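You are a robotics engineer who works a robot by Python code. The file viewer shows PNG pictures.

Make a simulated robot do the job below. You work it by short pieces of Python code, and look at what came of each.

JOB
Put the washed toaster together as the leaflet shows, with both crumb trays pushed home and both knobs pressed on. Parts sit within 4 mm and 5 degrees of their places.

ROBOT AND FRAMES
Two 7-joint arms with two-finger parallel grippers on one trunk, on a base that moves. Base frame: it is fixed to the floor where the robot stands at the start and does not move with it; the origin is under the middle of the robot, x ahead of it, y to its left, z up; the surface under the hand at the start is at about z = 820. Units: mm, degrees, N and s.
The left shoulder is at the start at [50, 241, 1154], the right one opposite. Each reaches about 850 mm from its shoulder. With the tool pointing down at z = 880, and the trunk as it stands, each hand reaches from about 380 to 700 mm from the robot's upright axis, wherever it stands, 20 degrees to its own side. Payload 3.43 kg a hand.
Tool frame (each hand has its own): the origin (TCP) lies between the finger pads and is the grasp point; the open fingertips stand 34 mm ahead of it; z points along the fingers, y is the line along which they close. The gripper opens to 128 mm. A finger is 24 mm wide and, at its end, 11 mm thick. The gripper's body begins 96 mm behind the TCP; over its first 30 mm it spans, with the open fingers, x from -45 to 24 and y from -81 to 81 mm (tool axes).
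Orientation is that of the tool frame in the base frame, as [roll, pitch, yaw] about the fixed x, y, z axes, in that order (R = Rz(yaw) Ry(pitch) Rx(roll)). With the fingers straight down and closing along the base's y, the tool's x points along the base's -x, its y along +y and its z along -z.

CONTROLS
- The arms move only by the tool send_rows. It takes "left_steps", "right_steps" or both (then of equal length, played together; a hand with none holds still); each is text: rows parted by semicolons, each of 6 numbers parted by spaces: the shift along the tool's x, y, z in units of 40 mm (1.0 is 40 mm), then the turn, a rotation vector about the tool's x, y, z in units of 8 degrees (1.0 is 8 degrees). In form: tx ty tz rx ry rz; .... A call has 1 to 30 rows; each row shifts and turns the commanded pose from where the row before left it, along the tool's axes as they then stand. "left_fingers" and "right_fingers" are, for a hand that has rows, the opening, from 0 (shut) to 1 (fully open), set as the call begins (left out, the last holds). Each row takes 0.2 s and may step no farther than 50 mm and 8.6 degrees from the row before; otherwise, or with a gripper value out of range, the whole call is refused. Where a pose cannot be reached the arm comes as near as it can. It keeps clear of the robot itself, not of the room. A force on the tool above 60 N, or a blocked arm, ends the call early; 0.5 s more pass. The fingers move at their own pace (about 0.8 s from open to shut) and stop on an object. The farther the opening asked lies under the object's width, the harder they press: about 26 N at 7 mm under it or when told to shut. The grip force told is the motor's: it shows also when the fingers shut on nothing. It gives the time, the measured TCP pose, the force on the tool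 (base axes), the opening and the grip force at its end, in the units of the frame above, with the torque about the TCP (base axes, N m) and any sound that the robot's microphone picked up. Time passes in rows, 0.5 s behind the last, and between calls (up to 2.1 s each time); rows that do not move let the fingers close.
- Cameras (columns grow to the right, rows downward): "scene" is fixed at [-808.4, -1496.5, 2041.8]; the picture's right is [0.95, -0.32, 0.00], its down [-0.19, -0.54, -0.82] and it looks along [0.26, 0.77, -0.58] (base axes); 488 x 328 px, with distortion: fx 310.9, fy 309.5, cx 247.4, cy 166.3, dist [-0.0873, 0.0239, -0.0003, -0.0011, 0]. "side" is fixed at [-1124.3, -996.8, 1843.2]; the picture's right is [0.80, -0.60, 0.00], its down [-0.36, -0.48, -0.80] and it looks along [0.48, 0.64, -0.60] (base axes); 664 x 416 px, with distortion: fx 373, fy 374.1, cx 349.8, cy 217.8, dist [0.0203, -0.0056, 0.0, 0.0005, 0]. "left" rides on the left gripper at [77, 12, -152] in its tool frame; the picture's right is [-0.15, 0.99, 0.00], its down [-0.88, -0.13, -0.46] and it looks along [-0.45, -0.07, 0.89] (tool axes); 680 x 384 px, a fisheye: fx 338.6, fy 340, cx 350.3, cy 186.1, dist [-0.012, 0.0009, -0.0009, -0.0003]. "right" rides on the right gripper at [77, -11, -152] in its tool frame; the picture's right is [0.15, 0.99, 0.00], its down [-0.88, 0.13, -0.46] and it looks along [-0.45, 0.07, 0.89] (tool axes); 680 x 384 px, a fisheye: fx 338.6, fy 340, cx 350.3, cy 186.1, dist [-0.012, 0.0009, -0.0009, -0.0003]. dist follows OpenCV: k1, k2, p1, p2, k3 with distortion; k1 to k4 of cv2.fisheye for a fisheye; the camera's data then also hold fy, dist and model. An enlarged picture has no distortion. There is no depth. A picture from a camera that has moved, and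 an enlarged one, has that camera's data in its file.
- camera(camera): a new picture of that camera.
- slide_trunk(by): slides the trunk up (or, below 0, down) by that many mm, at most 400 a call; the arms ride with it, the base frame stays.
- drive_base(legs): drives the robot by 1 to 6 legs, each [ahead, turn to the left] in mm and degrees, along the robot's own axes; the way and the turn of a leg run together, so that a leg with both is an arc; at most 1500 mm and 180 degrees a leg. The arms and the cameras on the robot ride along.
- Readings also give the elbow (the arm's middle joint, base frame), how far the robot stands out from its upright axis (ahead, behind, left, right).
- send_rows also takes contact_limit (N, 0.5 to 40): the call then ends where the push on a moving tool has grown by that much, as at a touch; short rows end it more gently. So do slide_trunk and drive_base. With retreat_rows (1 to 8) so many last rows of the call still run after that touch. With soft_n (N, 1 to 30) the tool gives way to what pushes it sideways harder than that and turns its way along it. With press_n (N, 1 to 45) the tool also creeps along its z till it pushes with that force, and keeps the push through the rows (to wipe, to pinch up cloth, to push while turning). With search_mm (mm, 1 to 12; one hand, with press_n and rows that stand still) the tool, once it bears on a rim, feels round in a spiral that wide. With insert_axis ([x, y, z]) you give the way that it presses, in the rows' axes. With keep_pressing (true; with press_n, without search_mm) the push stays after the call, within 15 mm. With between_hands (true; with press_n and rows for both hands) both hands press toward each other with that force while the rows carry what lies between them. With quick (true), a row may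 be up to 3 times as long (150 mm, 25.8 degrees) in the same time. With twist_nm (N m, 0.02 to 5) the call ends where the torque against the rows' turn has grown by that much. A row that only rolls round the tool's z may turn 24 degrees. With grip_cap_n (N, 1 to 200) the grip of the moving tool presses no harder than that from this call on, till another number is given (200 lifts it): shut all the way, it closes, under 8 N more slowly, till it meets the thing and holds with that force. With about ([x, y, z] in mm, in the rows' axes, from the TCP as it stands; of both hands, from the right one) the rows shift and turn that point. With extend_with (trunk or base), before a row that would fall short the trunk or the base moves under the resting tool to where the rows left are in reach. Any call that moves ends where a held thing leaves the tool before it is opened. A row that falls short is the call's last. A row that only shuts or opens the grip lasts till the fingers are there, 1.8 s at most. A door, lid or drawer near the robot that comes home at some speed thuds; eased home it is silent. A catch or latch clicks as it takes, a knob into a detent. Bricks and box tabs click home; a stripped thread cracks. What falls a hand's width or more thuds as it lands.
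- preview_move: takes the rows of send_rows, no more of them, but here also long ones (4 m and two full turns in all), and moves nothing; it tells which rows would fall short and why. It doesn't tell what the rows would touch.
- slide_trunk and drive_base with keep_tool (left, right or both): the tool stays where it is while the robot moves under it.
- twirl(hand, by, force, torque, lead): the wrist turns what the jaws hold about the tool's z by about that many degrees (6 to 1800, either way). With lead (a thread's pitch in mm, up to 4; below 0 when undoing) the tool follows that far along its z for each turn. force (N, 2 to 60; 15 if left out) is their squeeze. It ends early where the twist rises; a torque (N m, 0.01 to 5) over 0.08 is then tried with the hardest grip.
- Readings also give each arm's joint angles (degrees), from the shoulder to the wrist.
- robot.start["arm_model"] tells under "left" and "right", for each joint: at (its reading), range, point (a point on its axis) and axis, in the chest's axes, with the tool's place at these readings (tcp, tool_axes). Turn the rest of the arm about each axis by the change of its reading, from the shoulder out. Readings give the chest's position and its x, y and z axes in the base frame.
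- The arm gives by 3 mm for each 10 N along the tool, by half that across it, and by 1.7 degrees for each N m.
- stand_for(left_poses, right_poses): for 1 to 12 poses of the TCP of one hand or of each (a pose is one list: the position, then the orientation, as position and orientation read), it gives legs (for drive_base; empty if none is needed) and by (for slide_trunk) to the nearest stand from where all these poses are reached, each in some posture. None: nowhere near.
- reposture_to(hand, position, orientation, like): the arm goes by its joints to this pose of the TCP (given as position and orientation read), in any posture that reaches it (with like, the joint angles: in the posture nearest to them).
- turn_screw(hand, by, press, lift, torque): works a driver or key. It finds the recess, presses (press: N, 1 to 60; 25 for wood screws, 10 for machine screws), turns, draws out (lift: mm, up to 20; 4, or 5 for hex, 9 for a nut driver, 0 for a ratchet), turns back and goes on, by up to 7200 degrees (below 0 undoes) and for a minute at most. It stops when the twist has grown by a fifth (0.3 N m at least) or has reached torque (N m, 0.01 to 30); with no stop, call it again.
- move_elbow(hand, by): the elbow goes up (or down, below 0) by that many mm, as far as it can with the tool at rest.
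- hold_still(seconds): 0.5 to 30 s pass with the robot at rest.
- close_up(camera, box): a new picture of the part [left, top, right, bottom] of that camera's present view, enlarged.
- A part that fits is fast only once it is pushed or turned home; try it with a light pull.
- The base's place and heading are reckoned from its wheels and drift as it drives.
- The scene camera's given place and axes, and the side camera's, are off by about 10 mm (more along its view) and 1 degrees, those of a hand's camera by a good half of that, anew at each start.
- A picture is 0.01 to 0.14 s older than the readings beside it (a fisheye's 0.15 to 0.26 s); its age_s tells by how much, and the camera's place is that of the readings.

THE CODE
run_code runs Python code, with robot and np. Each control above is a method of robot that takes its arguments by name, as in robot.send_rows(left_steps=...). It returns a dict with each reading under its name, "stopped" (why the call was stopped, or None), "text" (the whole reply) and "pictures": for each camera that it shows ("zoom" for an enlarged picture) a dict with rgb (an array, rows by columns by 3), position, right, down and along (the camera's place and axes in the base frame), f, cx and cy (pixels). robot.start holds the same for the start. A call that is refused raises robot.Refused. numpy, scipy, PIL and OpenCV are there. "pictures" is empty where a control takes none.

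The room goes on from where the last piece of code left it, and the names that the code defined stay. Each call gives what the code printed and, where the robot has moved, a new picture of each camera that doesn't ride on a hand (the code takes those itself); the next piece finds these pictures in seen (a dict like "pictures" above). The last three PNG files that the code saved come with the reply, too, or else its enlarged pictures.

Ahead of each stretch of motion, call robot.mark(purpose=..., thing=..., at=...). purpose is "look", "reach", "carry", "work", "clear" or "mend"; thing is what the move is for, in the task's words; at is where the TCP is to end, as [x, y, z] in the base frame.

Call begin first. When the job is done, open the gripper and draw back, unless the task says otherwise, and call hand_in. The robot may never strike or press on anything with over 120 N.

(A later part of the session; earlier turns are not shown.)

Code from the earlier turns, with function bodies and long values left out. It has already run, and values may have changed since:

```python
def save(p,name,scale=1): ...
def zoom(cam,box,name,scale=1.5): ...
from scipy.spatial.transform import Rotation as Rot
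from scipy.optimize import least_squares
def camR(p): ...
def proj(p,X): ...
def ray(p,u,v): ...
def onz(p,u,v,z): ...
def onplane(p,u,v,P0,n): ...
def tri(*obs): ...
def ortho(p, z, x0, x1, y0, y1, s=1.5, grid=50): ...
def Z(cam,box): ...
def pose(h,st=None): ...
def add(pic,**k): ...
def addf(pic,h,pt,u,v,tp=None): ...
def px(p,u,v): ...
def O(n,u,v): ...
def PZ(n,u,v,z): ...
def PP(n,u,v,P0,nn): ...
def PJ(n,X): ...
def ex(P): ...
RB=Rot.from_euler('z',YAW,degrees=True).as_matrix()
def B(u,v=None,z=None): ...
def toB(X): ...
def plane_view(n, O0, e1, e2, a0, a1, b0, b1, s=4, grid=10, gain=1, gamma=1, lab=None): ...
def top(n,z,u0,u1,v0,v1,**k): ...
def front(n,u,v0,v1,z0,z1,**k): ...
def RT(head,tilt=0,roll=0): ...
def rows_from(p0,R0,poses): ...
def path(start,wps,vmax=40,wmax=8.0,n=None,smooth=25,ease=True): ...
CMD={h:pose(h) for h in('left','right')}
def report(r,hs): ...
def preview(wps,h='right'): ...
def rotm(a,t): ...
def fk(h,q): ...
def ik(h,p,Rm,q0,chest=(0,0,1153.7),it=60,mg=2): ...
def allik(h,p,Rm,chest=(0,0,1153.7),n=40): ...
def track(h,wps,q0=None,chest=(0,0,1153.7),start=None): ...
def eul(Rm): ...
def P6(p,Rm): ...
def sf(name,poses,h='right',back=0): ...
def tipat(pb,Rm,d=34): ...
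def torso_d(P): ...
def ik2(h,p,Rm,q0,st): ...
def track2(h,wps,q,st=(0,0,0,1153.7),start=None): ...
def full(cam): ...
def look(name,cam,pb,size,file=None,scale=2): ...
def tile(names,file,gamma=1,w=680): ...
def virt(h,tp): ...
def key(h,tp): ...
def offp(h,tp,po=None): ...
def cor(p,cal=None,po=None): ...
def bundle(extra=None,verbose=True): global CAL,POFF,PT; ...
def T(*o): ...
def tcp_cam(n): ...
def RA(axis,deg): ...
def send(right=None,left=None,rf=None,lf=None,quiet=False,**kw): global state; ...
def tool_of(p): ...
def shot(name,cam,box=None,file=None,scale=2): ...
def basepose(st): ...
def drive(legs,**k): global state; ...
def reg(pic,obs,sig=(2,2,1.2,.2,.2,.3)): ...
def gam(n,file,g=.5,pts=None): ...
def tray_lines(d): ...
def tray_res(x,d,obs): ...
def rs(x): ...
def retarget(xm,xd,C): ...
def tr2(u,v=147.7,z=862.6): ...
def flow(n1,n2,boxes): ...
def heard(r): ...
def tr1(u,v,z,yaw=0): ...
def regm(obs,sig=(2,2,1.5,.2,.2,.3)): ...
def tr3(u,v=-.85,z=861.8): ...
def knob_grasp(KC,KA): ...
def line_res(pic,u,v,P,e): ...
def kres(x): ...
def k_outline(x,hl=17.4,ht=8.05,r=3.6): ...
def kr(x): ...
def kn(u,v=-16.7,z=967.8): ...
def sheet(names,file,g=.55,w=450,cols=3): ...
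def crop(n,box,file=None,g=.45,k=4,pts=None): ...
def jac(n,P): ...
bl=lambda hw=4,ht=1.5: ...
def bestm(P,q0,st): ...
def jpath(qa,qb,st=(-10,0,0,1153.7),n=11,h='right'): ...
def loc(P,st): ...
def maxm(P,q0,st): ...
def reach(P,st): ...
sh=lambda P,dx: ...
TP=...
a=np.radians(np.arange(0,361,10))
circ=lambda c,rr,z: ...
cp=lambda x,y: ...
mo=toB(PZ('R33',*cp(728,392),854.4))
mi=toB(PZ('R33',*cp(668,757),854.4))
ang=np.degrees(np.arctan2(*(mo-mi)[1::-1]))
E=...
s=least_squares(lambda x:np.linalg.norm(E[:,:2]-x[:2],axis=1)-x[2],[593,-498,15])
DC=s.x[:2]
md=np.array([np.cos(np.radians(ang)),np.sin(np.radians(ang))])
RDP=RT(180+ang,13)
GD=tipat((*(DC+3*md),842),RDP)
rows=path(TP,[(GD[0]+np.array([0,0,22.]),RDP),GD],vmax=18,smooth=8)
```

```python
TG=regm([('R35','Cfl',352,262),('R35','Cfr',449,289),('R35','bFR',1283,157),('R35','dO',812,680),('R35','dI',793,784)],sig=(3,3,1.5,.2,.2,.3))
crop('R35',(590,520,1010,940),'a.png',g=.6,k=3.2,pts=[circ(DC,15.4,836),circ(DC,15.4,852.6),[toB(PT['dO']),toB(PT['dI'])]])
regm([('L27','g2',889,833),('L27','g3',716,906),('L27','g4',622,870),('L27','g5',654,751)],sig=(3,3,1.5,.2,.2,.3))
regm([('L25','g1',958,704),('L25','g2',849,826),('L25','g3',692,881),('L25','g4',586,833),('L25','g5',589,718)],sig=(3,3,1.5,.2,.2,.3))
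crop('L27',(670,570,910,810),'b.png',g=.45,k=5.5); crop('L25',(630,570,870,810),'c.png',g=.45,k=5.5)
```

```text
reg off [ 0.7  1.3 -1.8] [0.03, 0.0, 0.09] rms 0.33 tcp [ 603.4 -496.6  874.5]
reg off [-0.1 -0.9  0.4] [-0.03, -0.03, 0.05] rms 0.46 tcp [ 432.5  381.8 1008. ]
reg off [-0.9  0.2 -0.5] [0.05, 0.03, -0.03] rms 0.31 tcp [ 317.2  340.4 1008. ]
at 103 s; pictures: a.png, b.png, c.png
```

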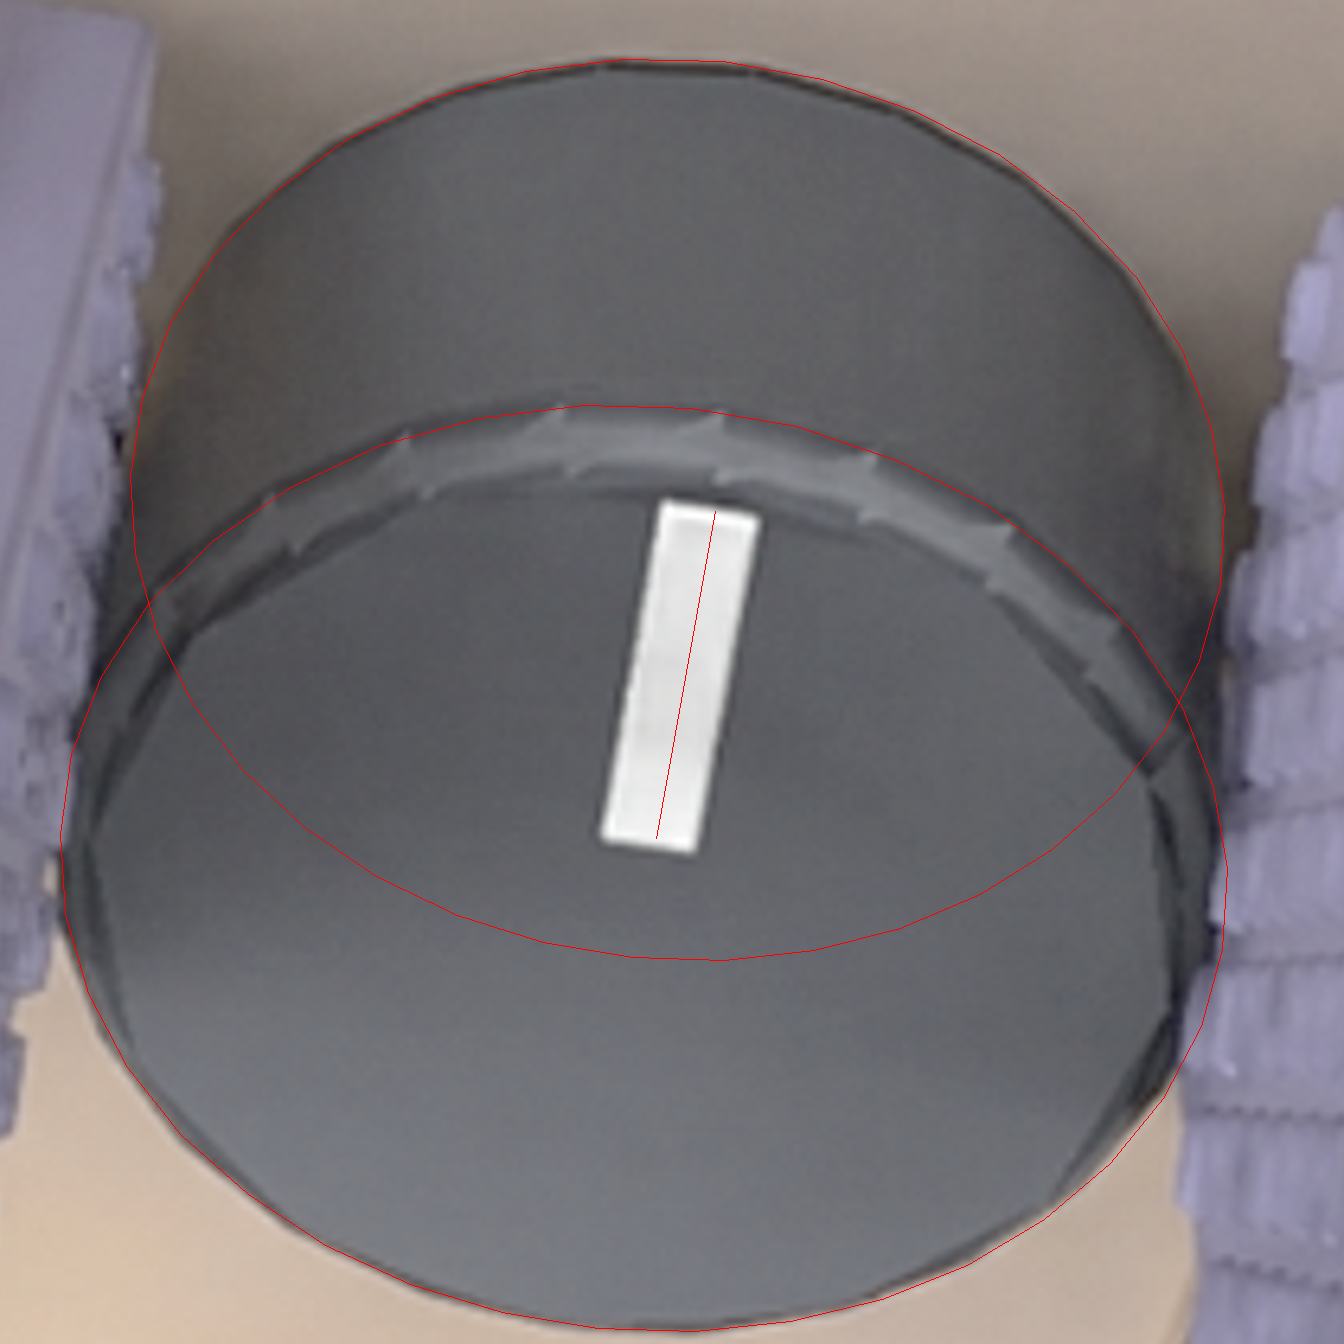

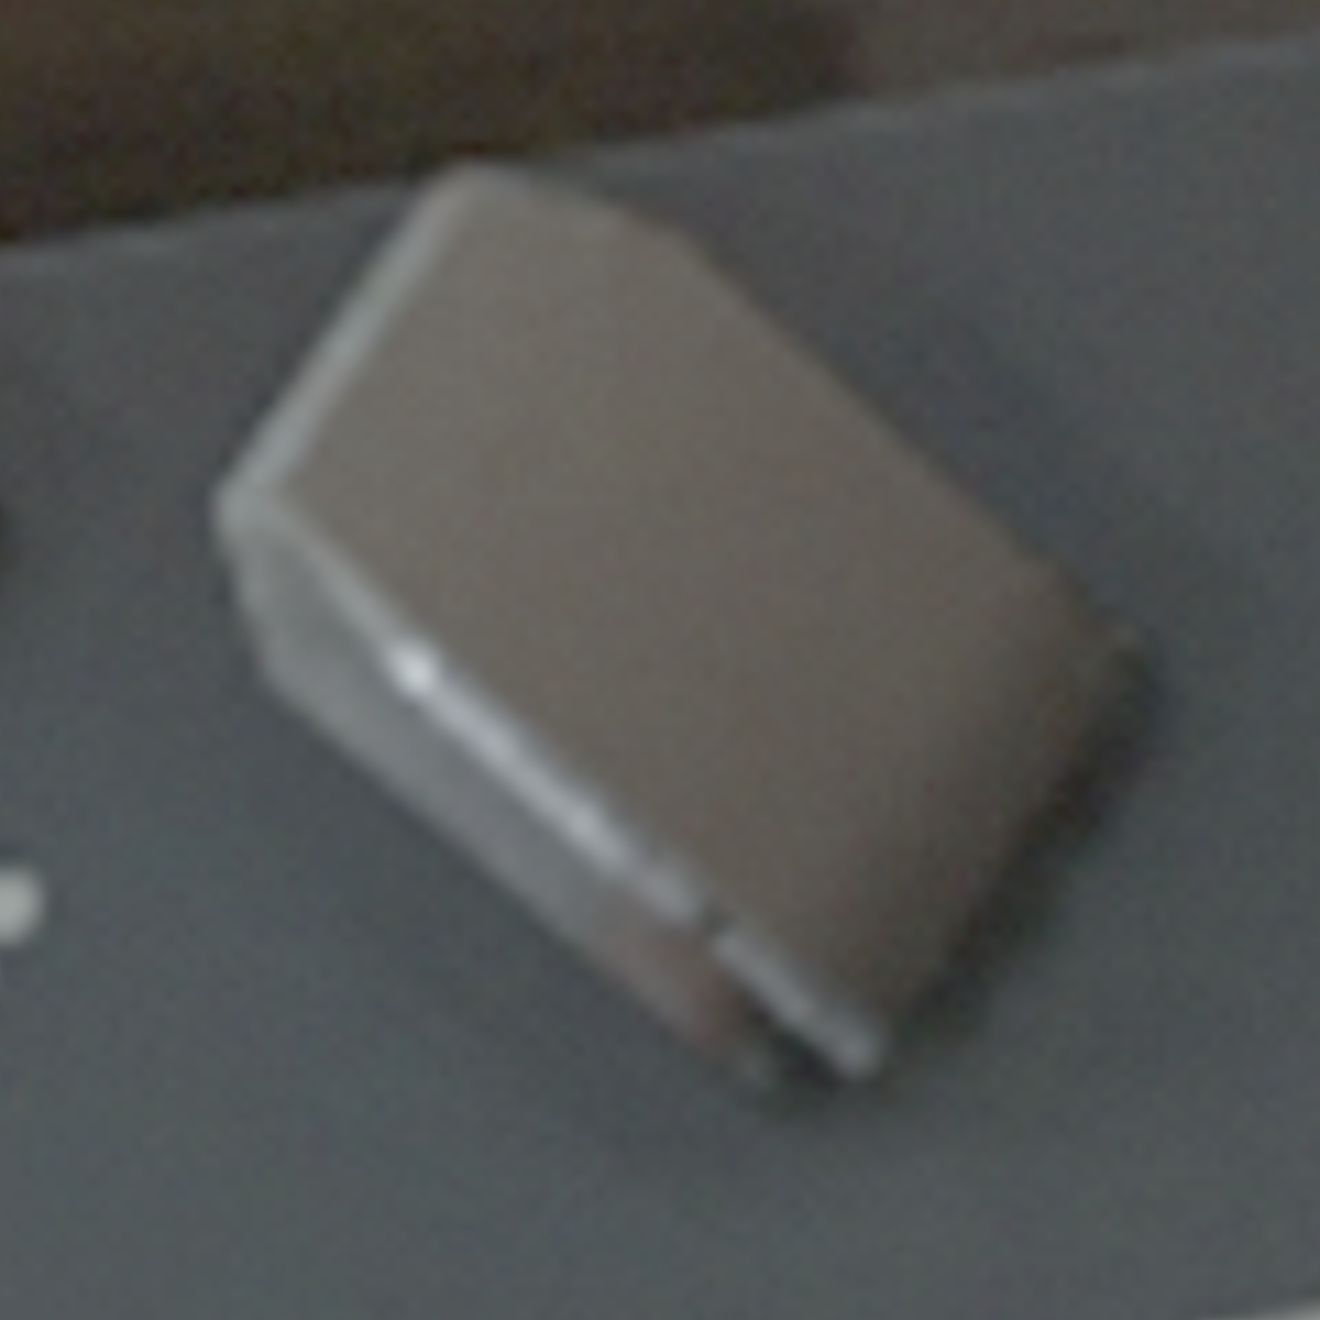

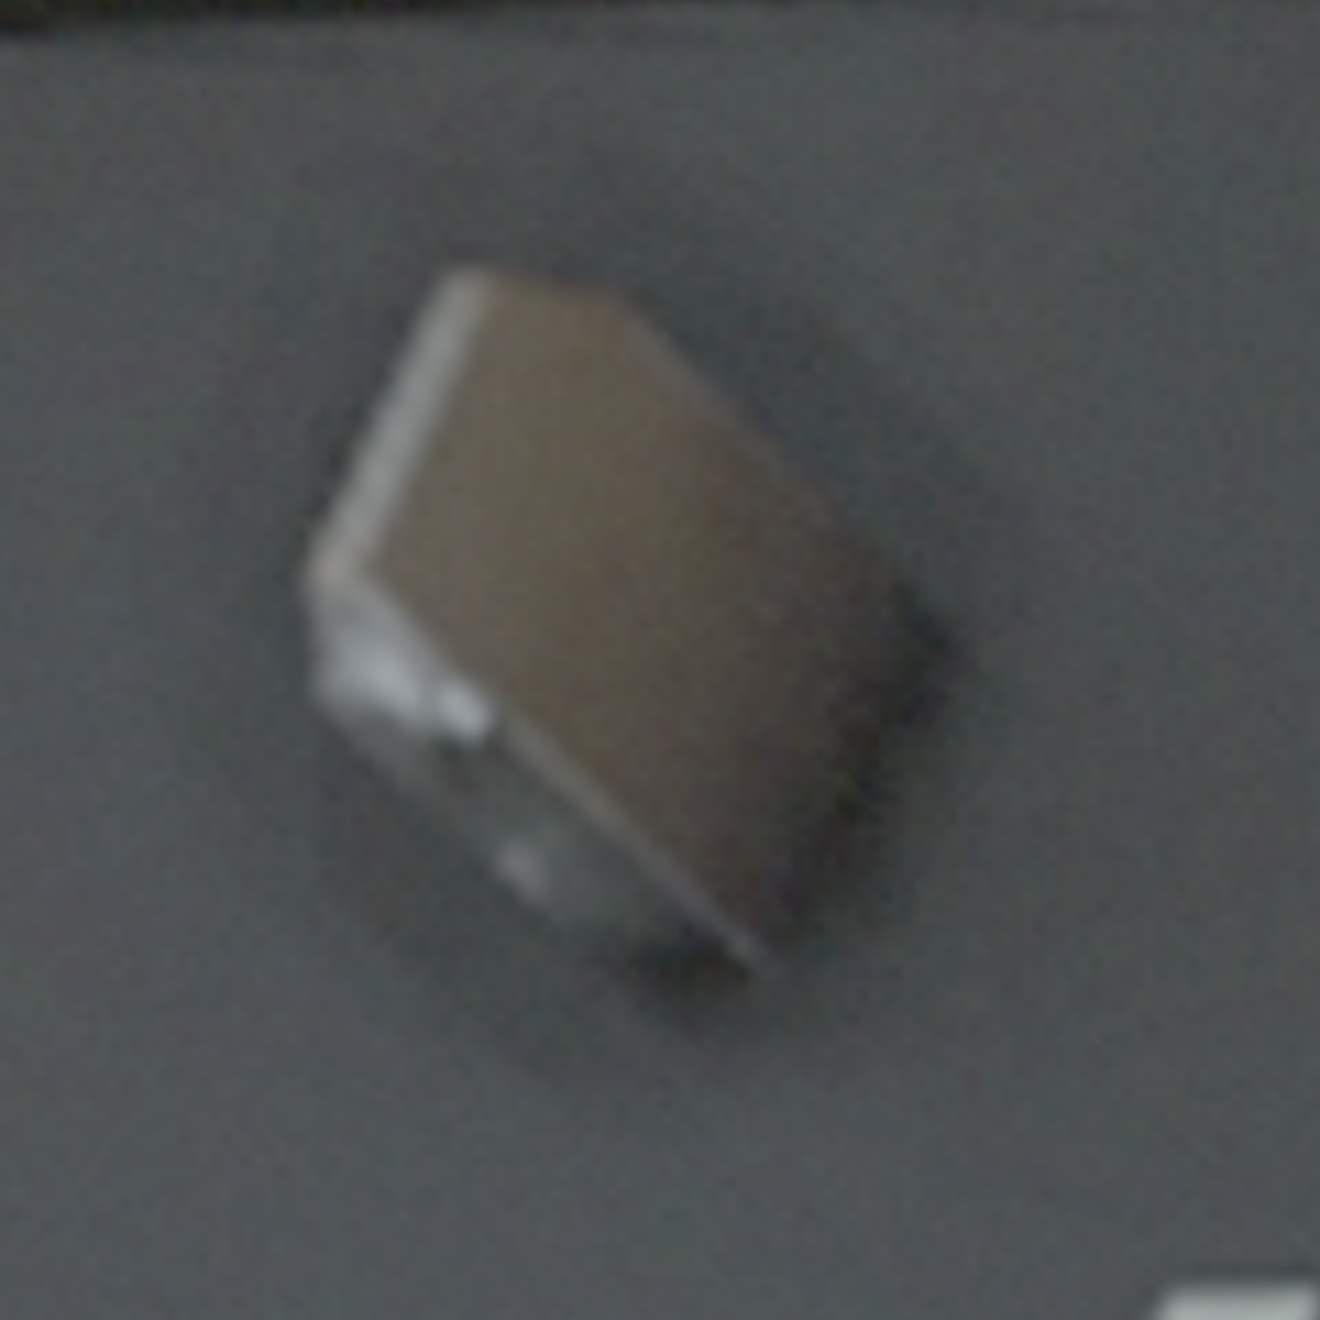

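```python
c27=lambda x,y:('L27',670+x/5.5,570+y/5.5); c25=lambda x,y:('L25',630+x/5.5,570+y/5.5)
onv=lambda o,v:toB(PP(*o,B(0,v,0),B(0,1,0)))
for o in (c27(255,505),c27(462,182),c25(338,570),c25(465,275)): print('tip',onv(o,72.7))
for o in (c27(865,1060),c27(1140,640),c27(685,235),c27(415,668),c25(765,965),c25(625,293),c25(465,712)): print('left',onv(o,74.2))
print(T(c27(255,505),c25(338,570)),T(c27(462,182),c25(465,275)))
# dial frame: x = axis toward the socket, z = marker
Rd=np.stack([B(0,0,-1),np.cross(B(*md,0),B(0,0,-1)),B(*md,0)],1); pd=B(*DC,836)
DT=(TG[1].T@(pd-TG[0]),TG[1].T@Rd); print('dial in tool',DT[0],np.round(DT[1],3))
def dl(u,v=72.7,z=861.3,roll=0):
    Rm=RB@Rot.from_euler('x',roll,degrees=True).as_matrix()@DT[1].T; return (B(u,v,z)-Rm@DT[0],Rm)
print(toB(dl(467)[0]),np.round(toB(dl(467)[1][:,2]),3))
P=dl(467); print('body low',toB(P[0]+P[1]@[-45,0,-96]),toB(P[0]+P[1]@[-45,0,-126]),'tip corner',toB(P[0]+P[1]@[12,0,34]))
```

```text
tip [458.6  72.7 864.3]
tip [458.5  72.7 858.4]
tip [458.3  72.7 864.1]
tip [458.1  72.7 858.4]
left [468.1  74.2 865.5]
left [468.1  74.2 857.6]
left [460.5  74.2 857.6]
left [460.7  74.2 865.4]
left [468.1  74.2 865. ]
left [459.9  74.2 857.5]
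left [460.5  74.2 865.4]
(array([458.9,  71.9, 863.7]), [0.1, 0.1]) (array([458.8,  71.9, 857.9]), [0.1, 0.1])
dial in tool [-2.8  0.  40.2] [[ 0.2  0.   1. ]
 [ 0.  -1.   0. ]
 [ 1.   0.  -0.2]]
[428.5  72.7 873. ] [ 1.   0.  -0.2]
body low [324.9  72.5 850.3] [295.6  72.5 856.9] tip corner [464.3  72.8 877.1]
at 103 s; pictures: none, as the robot has not moved
```

```python
def dl(u,v=72.5,z=861.5,roll=0):
    Rm=RB@Rot.from_euler('x',roll,degrees=True).as_matrix()@DT[1].T; return (B(u,v,z)-Rm@DT[0],Rm)
CMD['right']=TG
PINS=dl(446)
robot.mark(purpose='carry',thing='dial',at=PINS[0].tolist())
r=send(right=path(TG,[(TG[0]+B(0,0,40),TG[1]),(TG[0]+B(-25,25,85),RT(185,9))],vmax=35,smooth=15))
look('R36','right',(560,-380,870),330)
drive([[-58,0]])
look('R37','right',(540,-380,870),330,file='a.png')
CARRY=[(B(445,-300,968),RT(0,0,180)),(B(400,-60,950),RT(0,15,180)),(B(390,62,922),RT(0,44,180)),(PINS[0]+B(-6,0,6),RT(0,73,180)),PINS]
rows=path(CMD['right'],CARRY,vmax=42,smooth=20); print(len(rows)); preview(rows)
print('max tip u near lever knob',max([toB(p+R_@[12,0,40])[0] for p,R_ in rows if -70<toB(p)[1]<40]))
```

```text
t 104.2 stopped: None
right B [ 578.  -471.8  960.1] err [-0.4 -0.2  0.6] [-0.4  0.3 -0.2] F [ 0.  -1.2 -0.6] T [0.03, 0.01, -0.01] gap 30.0 25.9 q [102.3, 75.0, -99.6, 56.3, -89.6, 103.0, -3.5]
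right joints allow a turn about the tool's z of [170.0, -160.0]
chest [-8.2, -0.1, 1155.7]
t 105.4 stopped: None
right B [ 523.7 -493.2  960.7] err [-0.2 -0.1  0.8] [-0.3  0.3 -0.3] F [-0.4 -0.3 -0.3] T [0.01, 0.0, 0.01] gap 30.0 26.0 q [102.2, 74.9, -99.6, 56.2, -89.5, 102.9, -3.6]
left B [ 378.6  361.3 1009.1] err [-1.9  0.4 -1.3] [-0.   0.1 -0.2] F [0.2 0.2 0.5] T [-0.03, 0.01, 0.0] gap 0.0 20.7 q [79.3, 58.2, -68.6, 97.0, -80.1, 67.5, -172.6]
chest [-66.6, -1.1, 1156.0]
[-65.4, -1.2, -0.1] [[1.0, -0.0029, 0.0003], [0.0029, 1.0, 0.0], [-0.0003, 0.0, 1.0]]
21
every row is in reach
max tip u near lever knob 426.129725119673
at 105 s; pictures: scene, side, a.png
```

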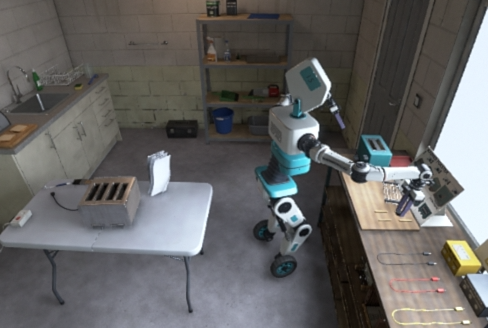

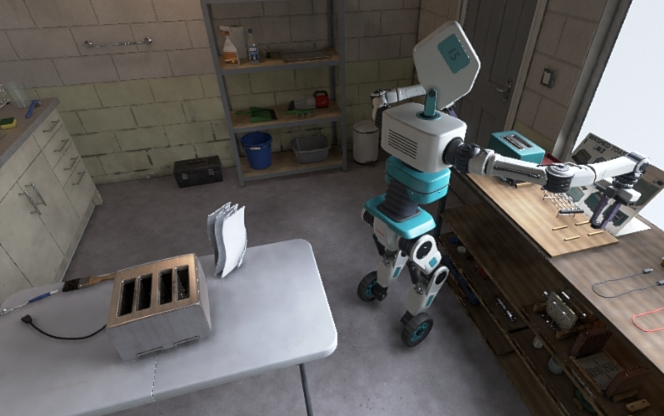

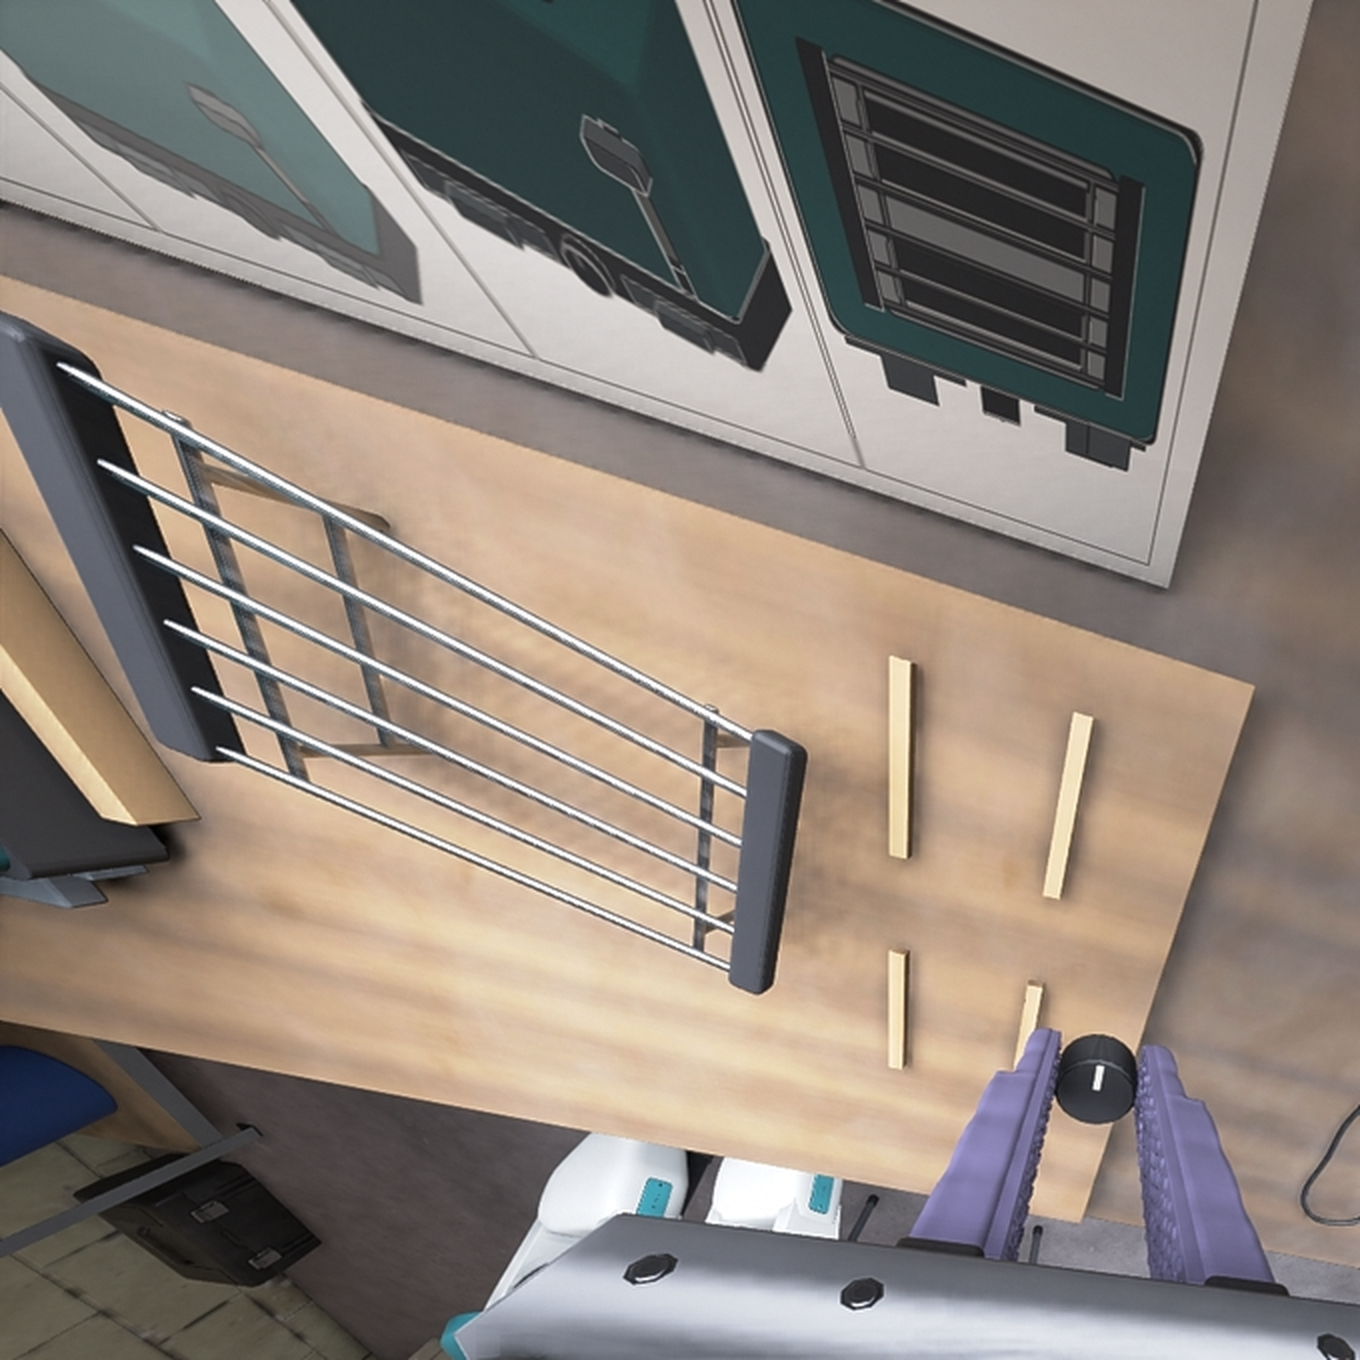

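```python
look('R38','right',(550,-280,870),190); look('L28','left',(550,-260,870),260); look('S14','side',(550,-265,865),330); look('C7','scene',(550,-265,865),330)
r=send(right=rows); heard(r)
look('R39','right',(455,72.5,866),90); look('L29','left',(452,72.5,866),60)
gam('R39','a.png',.5); gam('L29','b.png',.45)
```

```text
t 110.0 stopped: None
right B [408.6  73.4 870.7] err [ 1.2  0.9 -2.5] [-0.4  0.3 -0.4] F [-0.1 -0.9  0.4] T [0.03, 0.04, -0.02] gap 30.0 26.3 q [86.5, -6.2, -134.4, 105.1, -151.8, 114.8, 147.3]
right joints allow a turn about the tool's z of [20.0, -60.0]
chest [-67.1, -0.3, 1157.2]
   extra: []
at 110 s; pictures: scene, side, a.png, b.png
```

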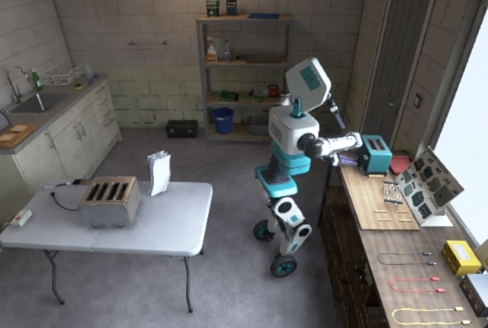

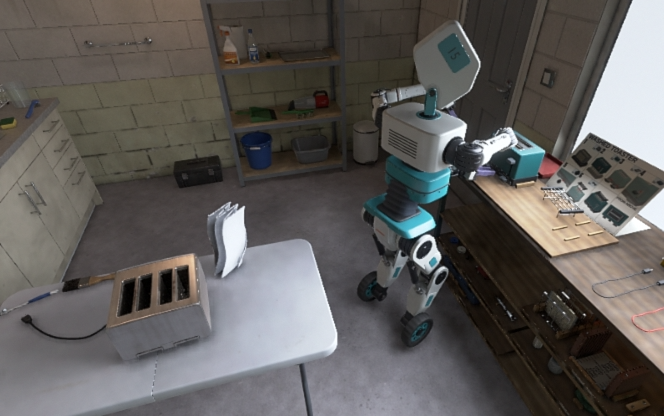

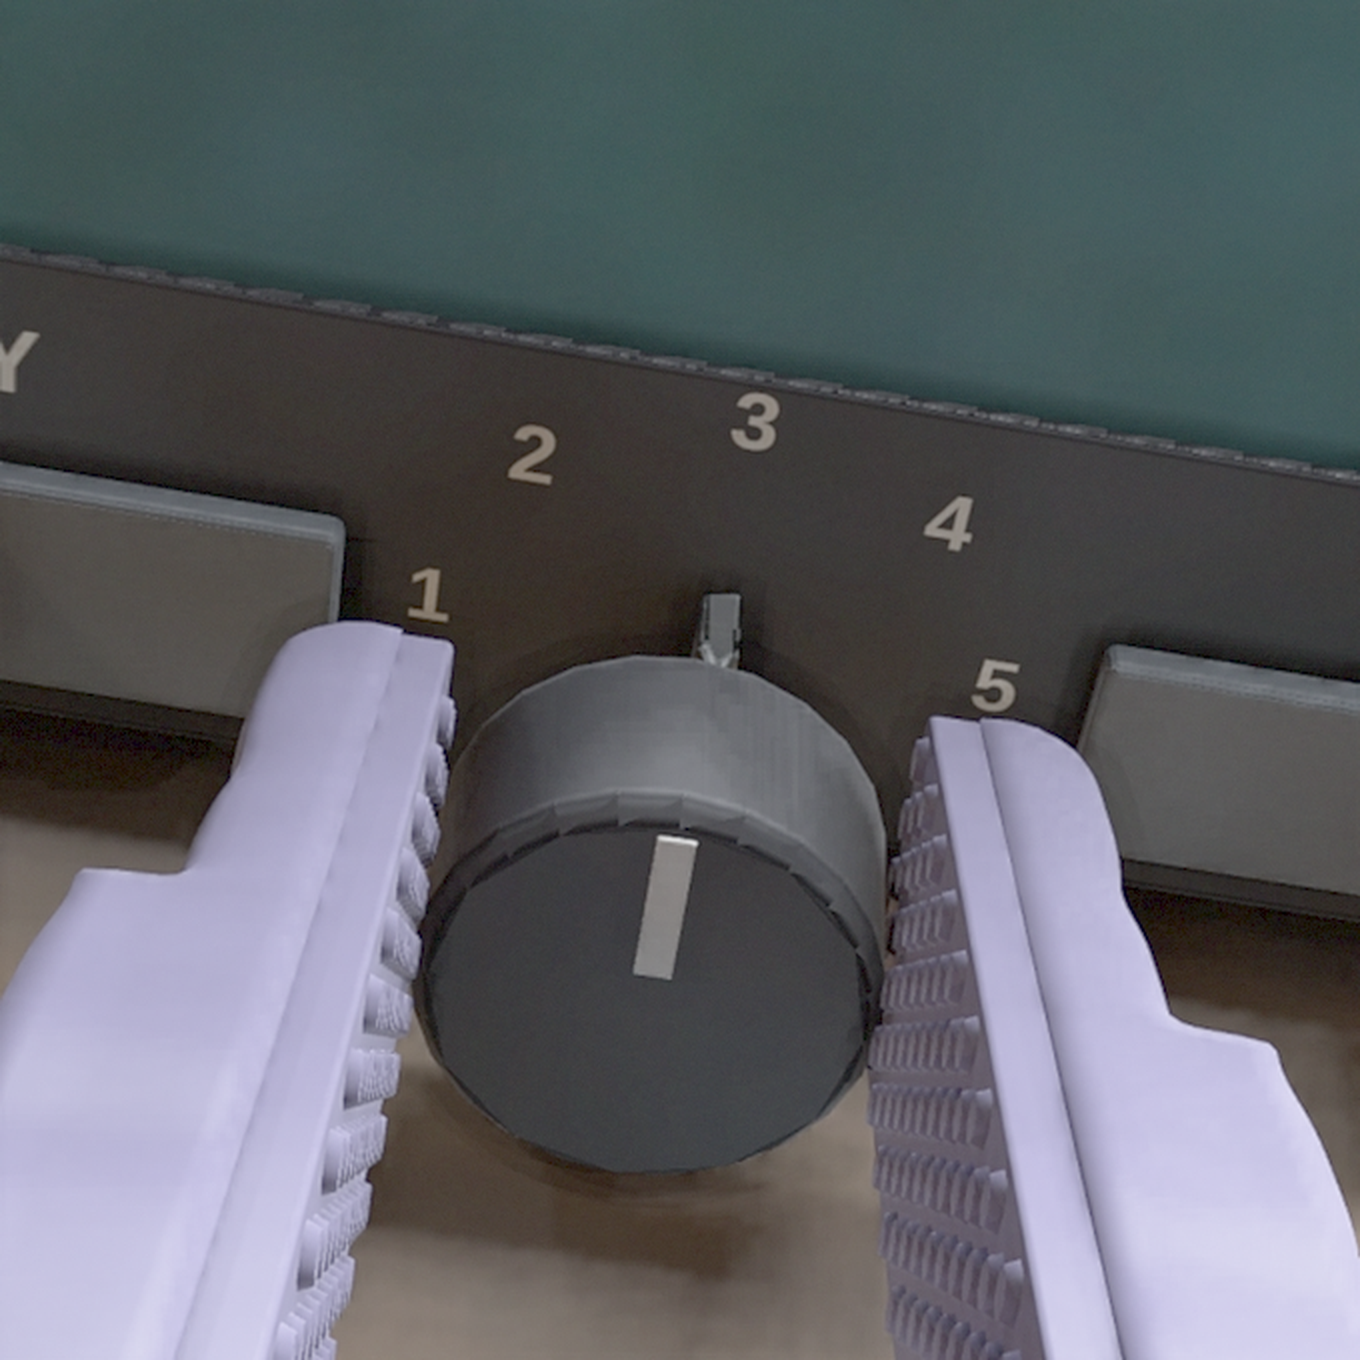

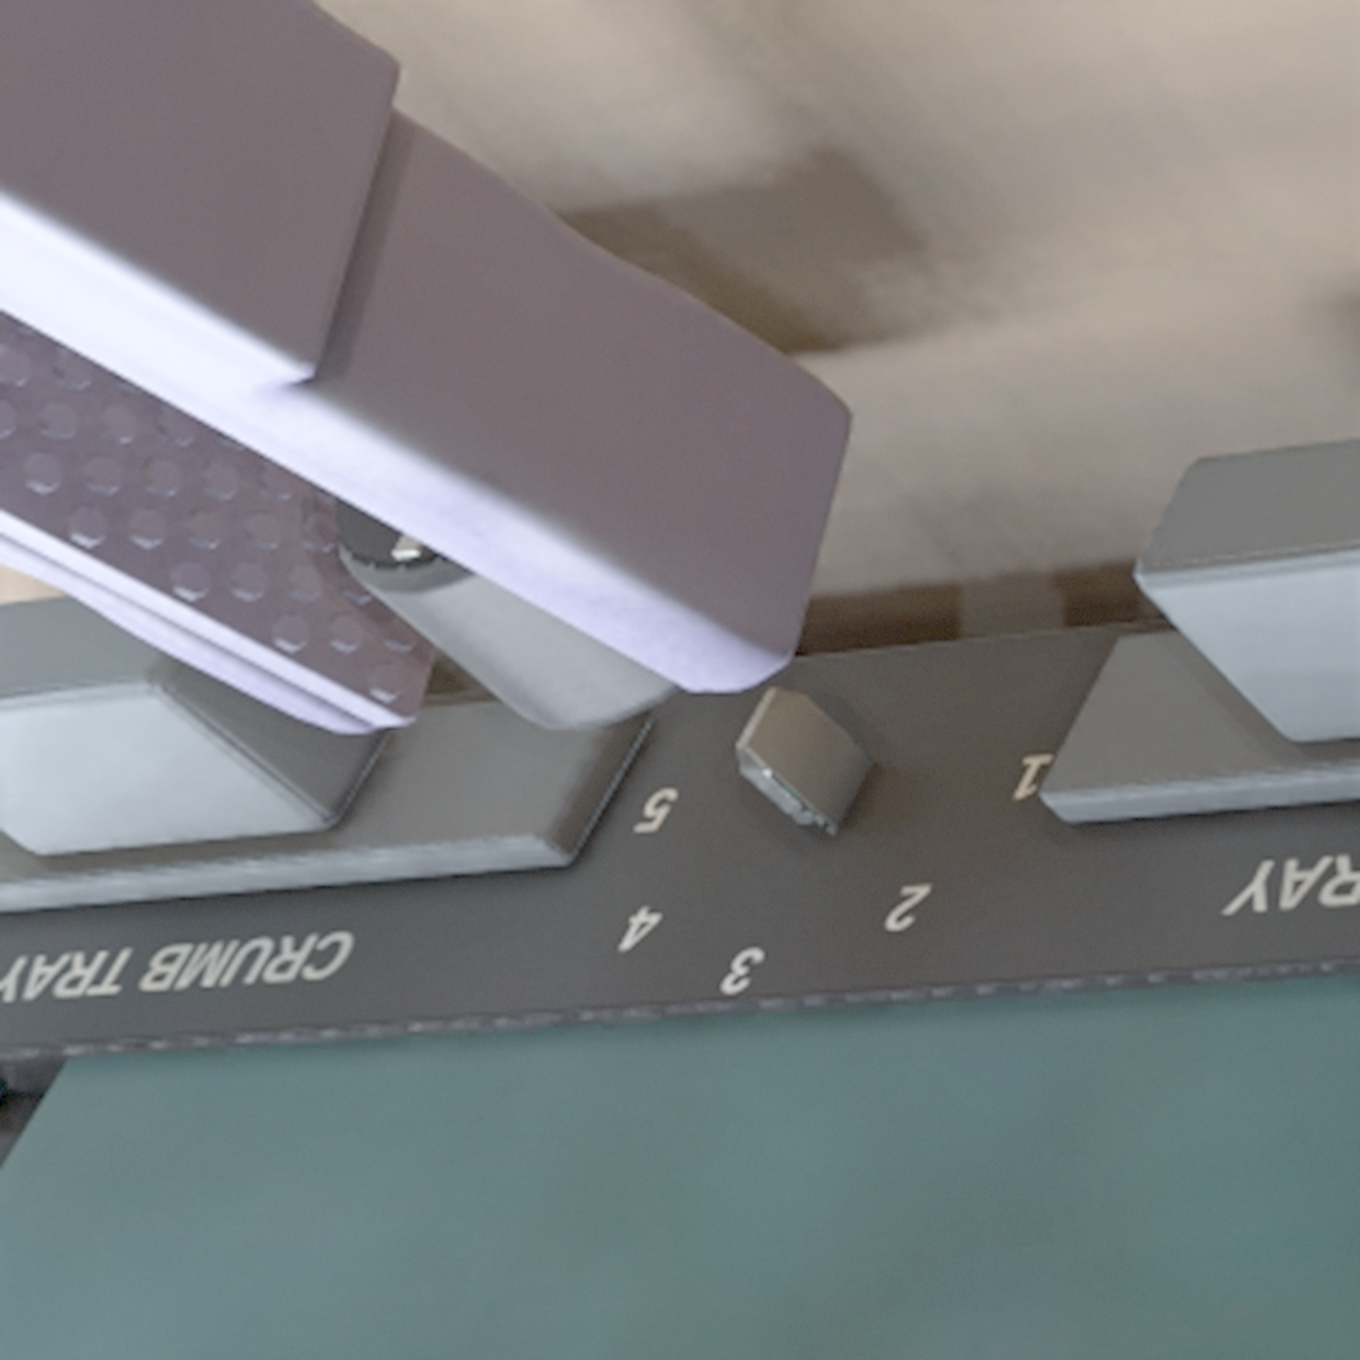

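```python
TI=regm([('R39','g1',428,596),('R39','g2',532,455),('R39','g3',755,421),('R39','g4',948,523),('R39','g5',995,686)],sig=(3,3,2,.25,.25,.3))
regm([('L29','g1',1031,778),('L29','g2',908,908),('L29','g3',743,970),('L29','g4',640,929),('L29','g5',656,810)],sig=(3,3,1.5,.2,.2,.3))
pdl=toB(TI[0]+TI[1]@DT[0]); Rdl=RB.T@TI[1]@DT[1]; print('dial from right cam',pdl,Rot.from_matrix(Rdl).as_euler('xyz',degrees=True))
print('marker outer',T(('R39',677,839),('L29',404,556)),'pred',pdl+Rdl@[-18.4,0,13.7])
print('shaft root top',toB(PP('R39',722,594,B(467.9,0,0),B(1,0,0))),'tip top',toB(PZ('R39',716,664,864.3)))
def dcirc(p,Rm=np.eye(3)):
    return [p+np.c_[np.full(len(a),x),rr*np.cos(a),rr*np.sin(a)]@Rm.T for x,rr in((0,15.4),(-16.6,15.4))]+[[p+Rm@[-18.4,0,13.7],p+Rm@[-18.4,0,3]]]
sft=[[(468,72.5+s*1.5,861.5+t*4),(460.5,72.5+s*1.5,861.5+t*4),(458.4,72.5+s*.5,861.5+t*3)] for s in(1,-1) for t in(1,-1)]
crop('L29',(300,440,920,900),'a.png',k=2.2,pts=dcirc(pdl,Rdl)+sft); crop('R39',(380,560,940,1200),'b.png',k=2.1,pts=dcirc(pdl,Rdl)+sft)
```

```text
reg off [-3.3  2.6 -0.5] [0.07, 0.02, -0.03] rms 0.40 tcp [406.3  75.1 870.1]
reg off [-0.3  1.4 -0.8] [0.13, 0.01, 0.06] rms 0.32 tcp [ 377.9  362.9 1007.6]
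dial from right cam [444.8  74.8 858.3] [-0.4  0.2 -0.4]
marker outer (array([426.4,  75.1, 872.7]), [0.4, 0.4]) pred [426.5  75.  872.1]
shaft root top [467.9  72.6 865.6] tip top [460.1  72.6 864.3]
at 110 s; pictures: a.png, b.png
```

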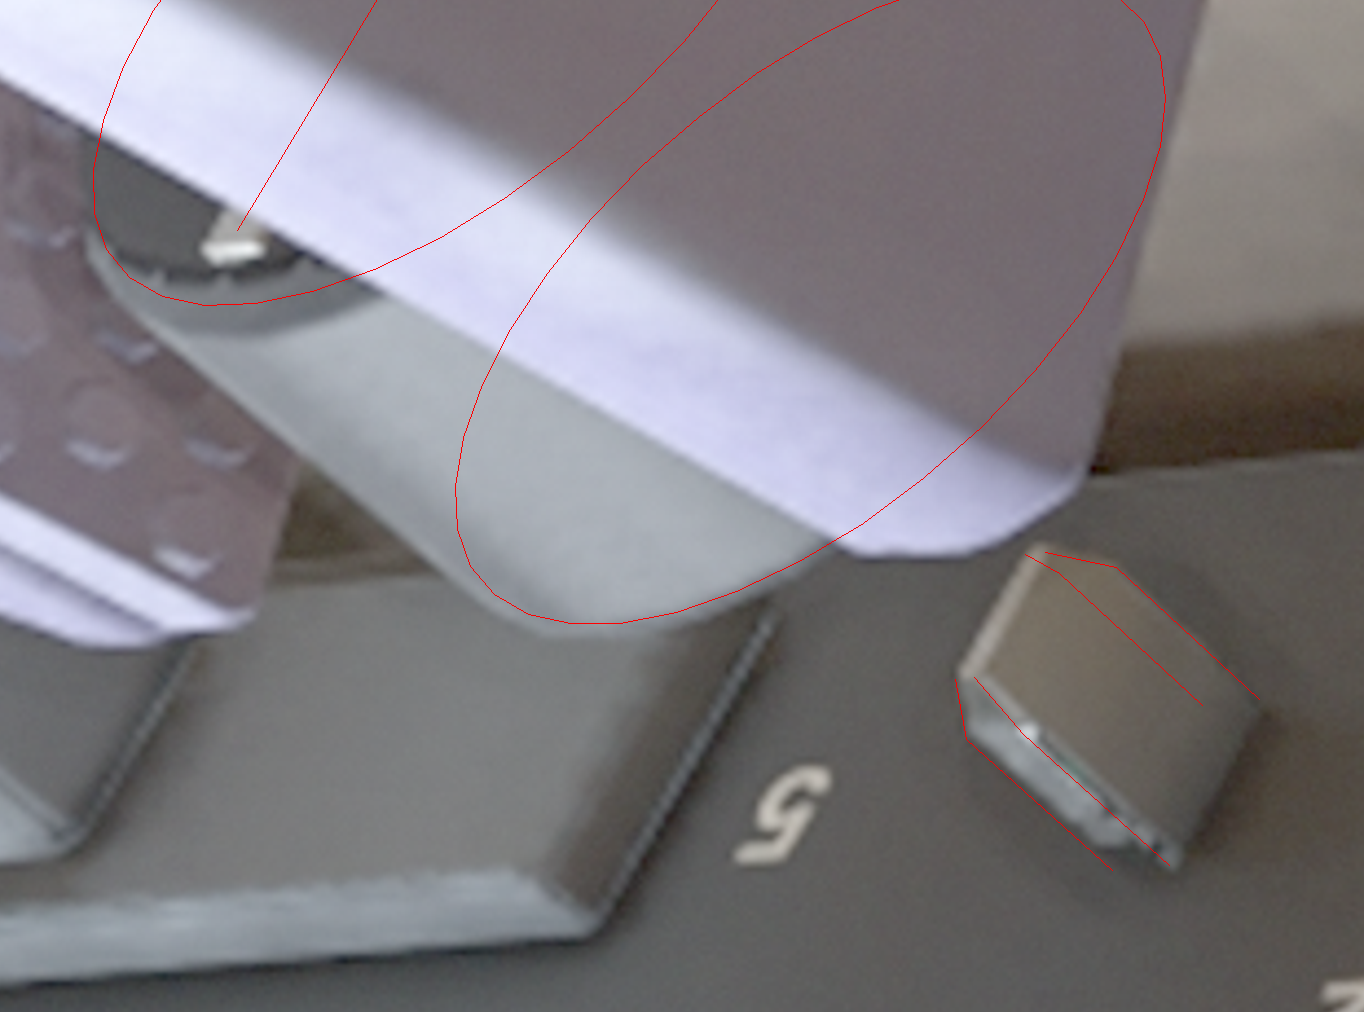

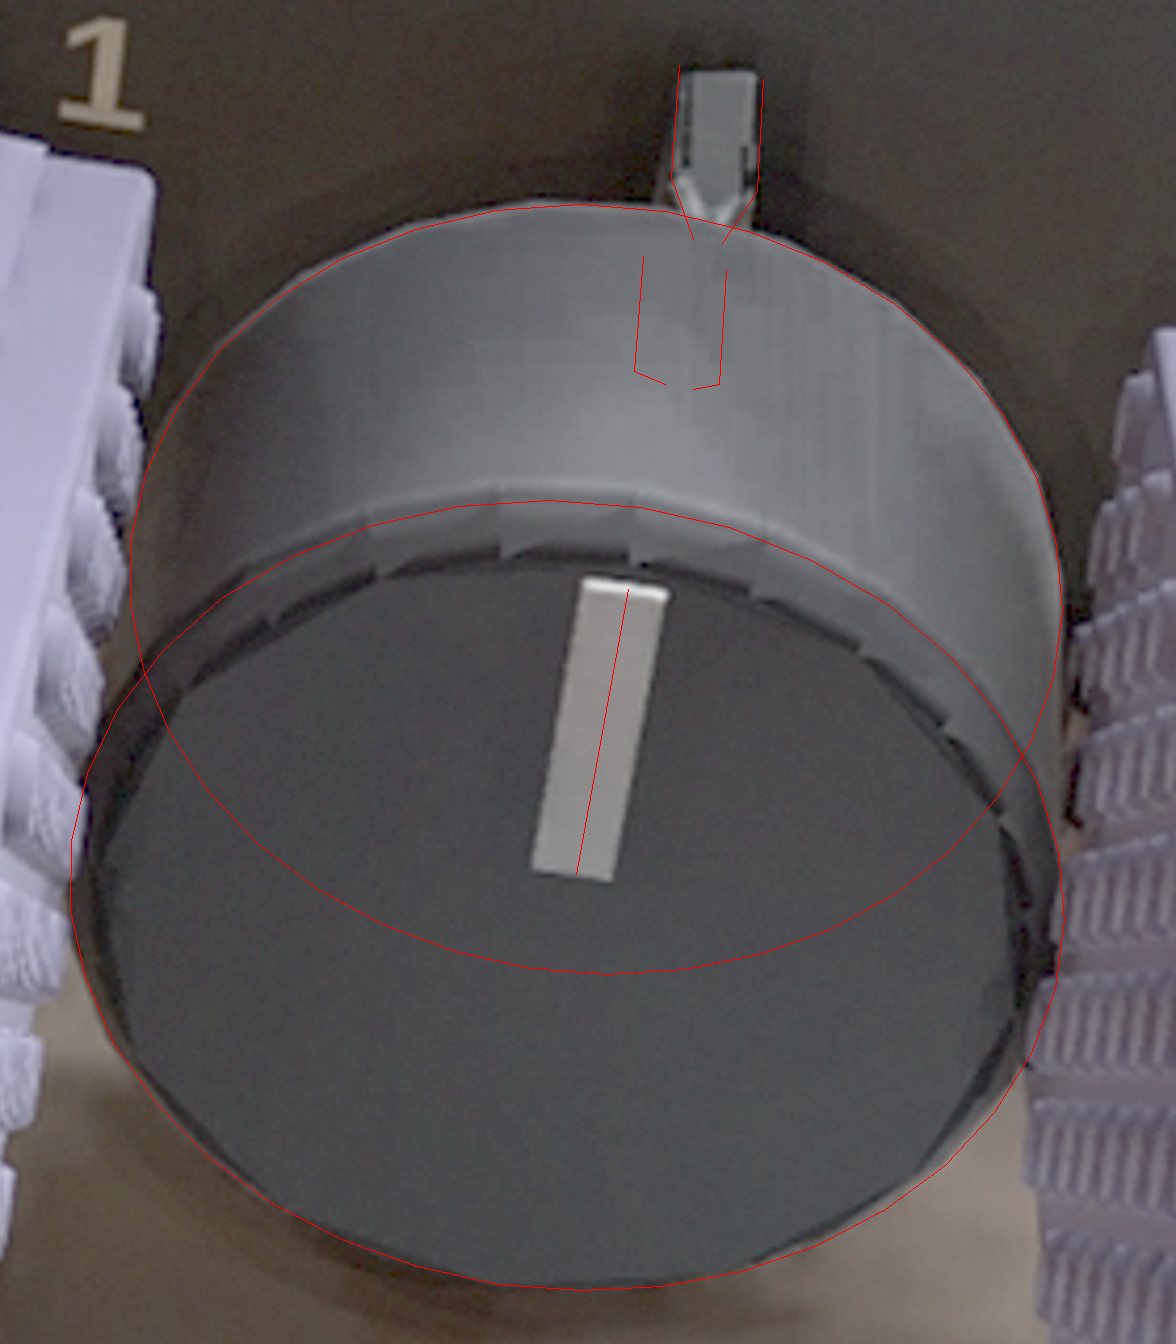

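```python
CMD['right']=(TI[0]+B(.1,0,.3),TI[1])
robot.mark(purpose='work',thing='dial',at=dl(467,72.6)[0].tolist())
r=send(right=[dl(449,73.5,860.4),dl(454,72.6,861.5),dl(456.2,72.6,861.5)])
look('R40','right',(460,72.5,866),90); look('L30','left',(452,72.5,866),60)
gam('R40','a.png',.5); gam('L30','b.png',.45)
```

```text
t 110.8 stopped: None
right B [419.7  69.1 873.7] err [ 2.1 -3.5  0.5] [0.  0.  0.2] F [-1.3  0.1  0. ] T [-0.01, 0.01, 0.01] gap 30.0 25.9 q [87.6, -4.6, -135.2, 105.8, -153.0, 113.2, 147.4]
right joints allow a turn about the tool's z of [30.0, -70.0]
chest [-67.2, -0.4, 1157.2]
at 111 s; pictures: scene, side, a.png, b.png
```

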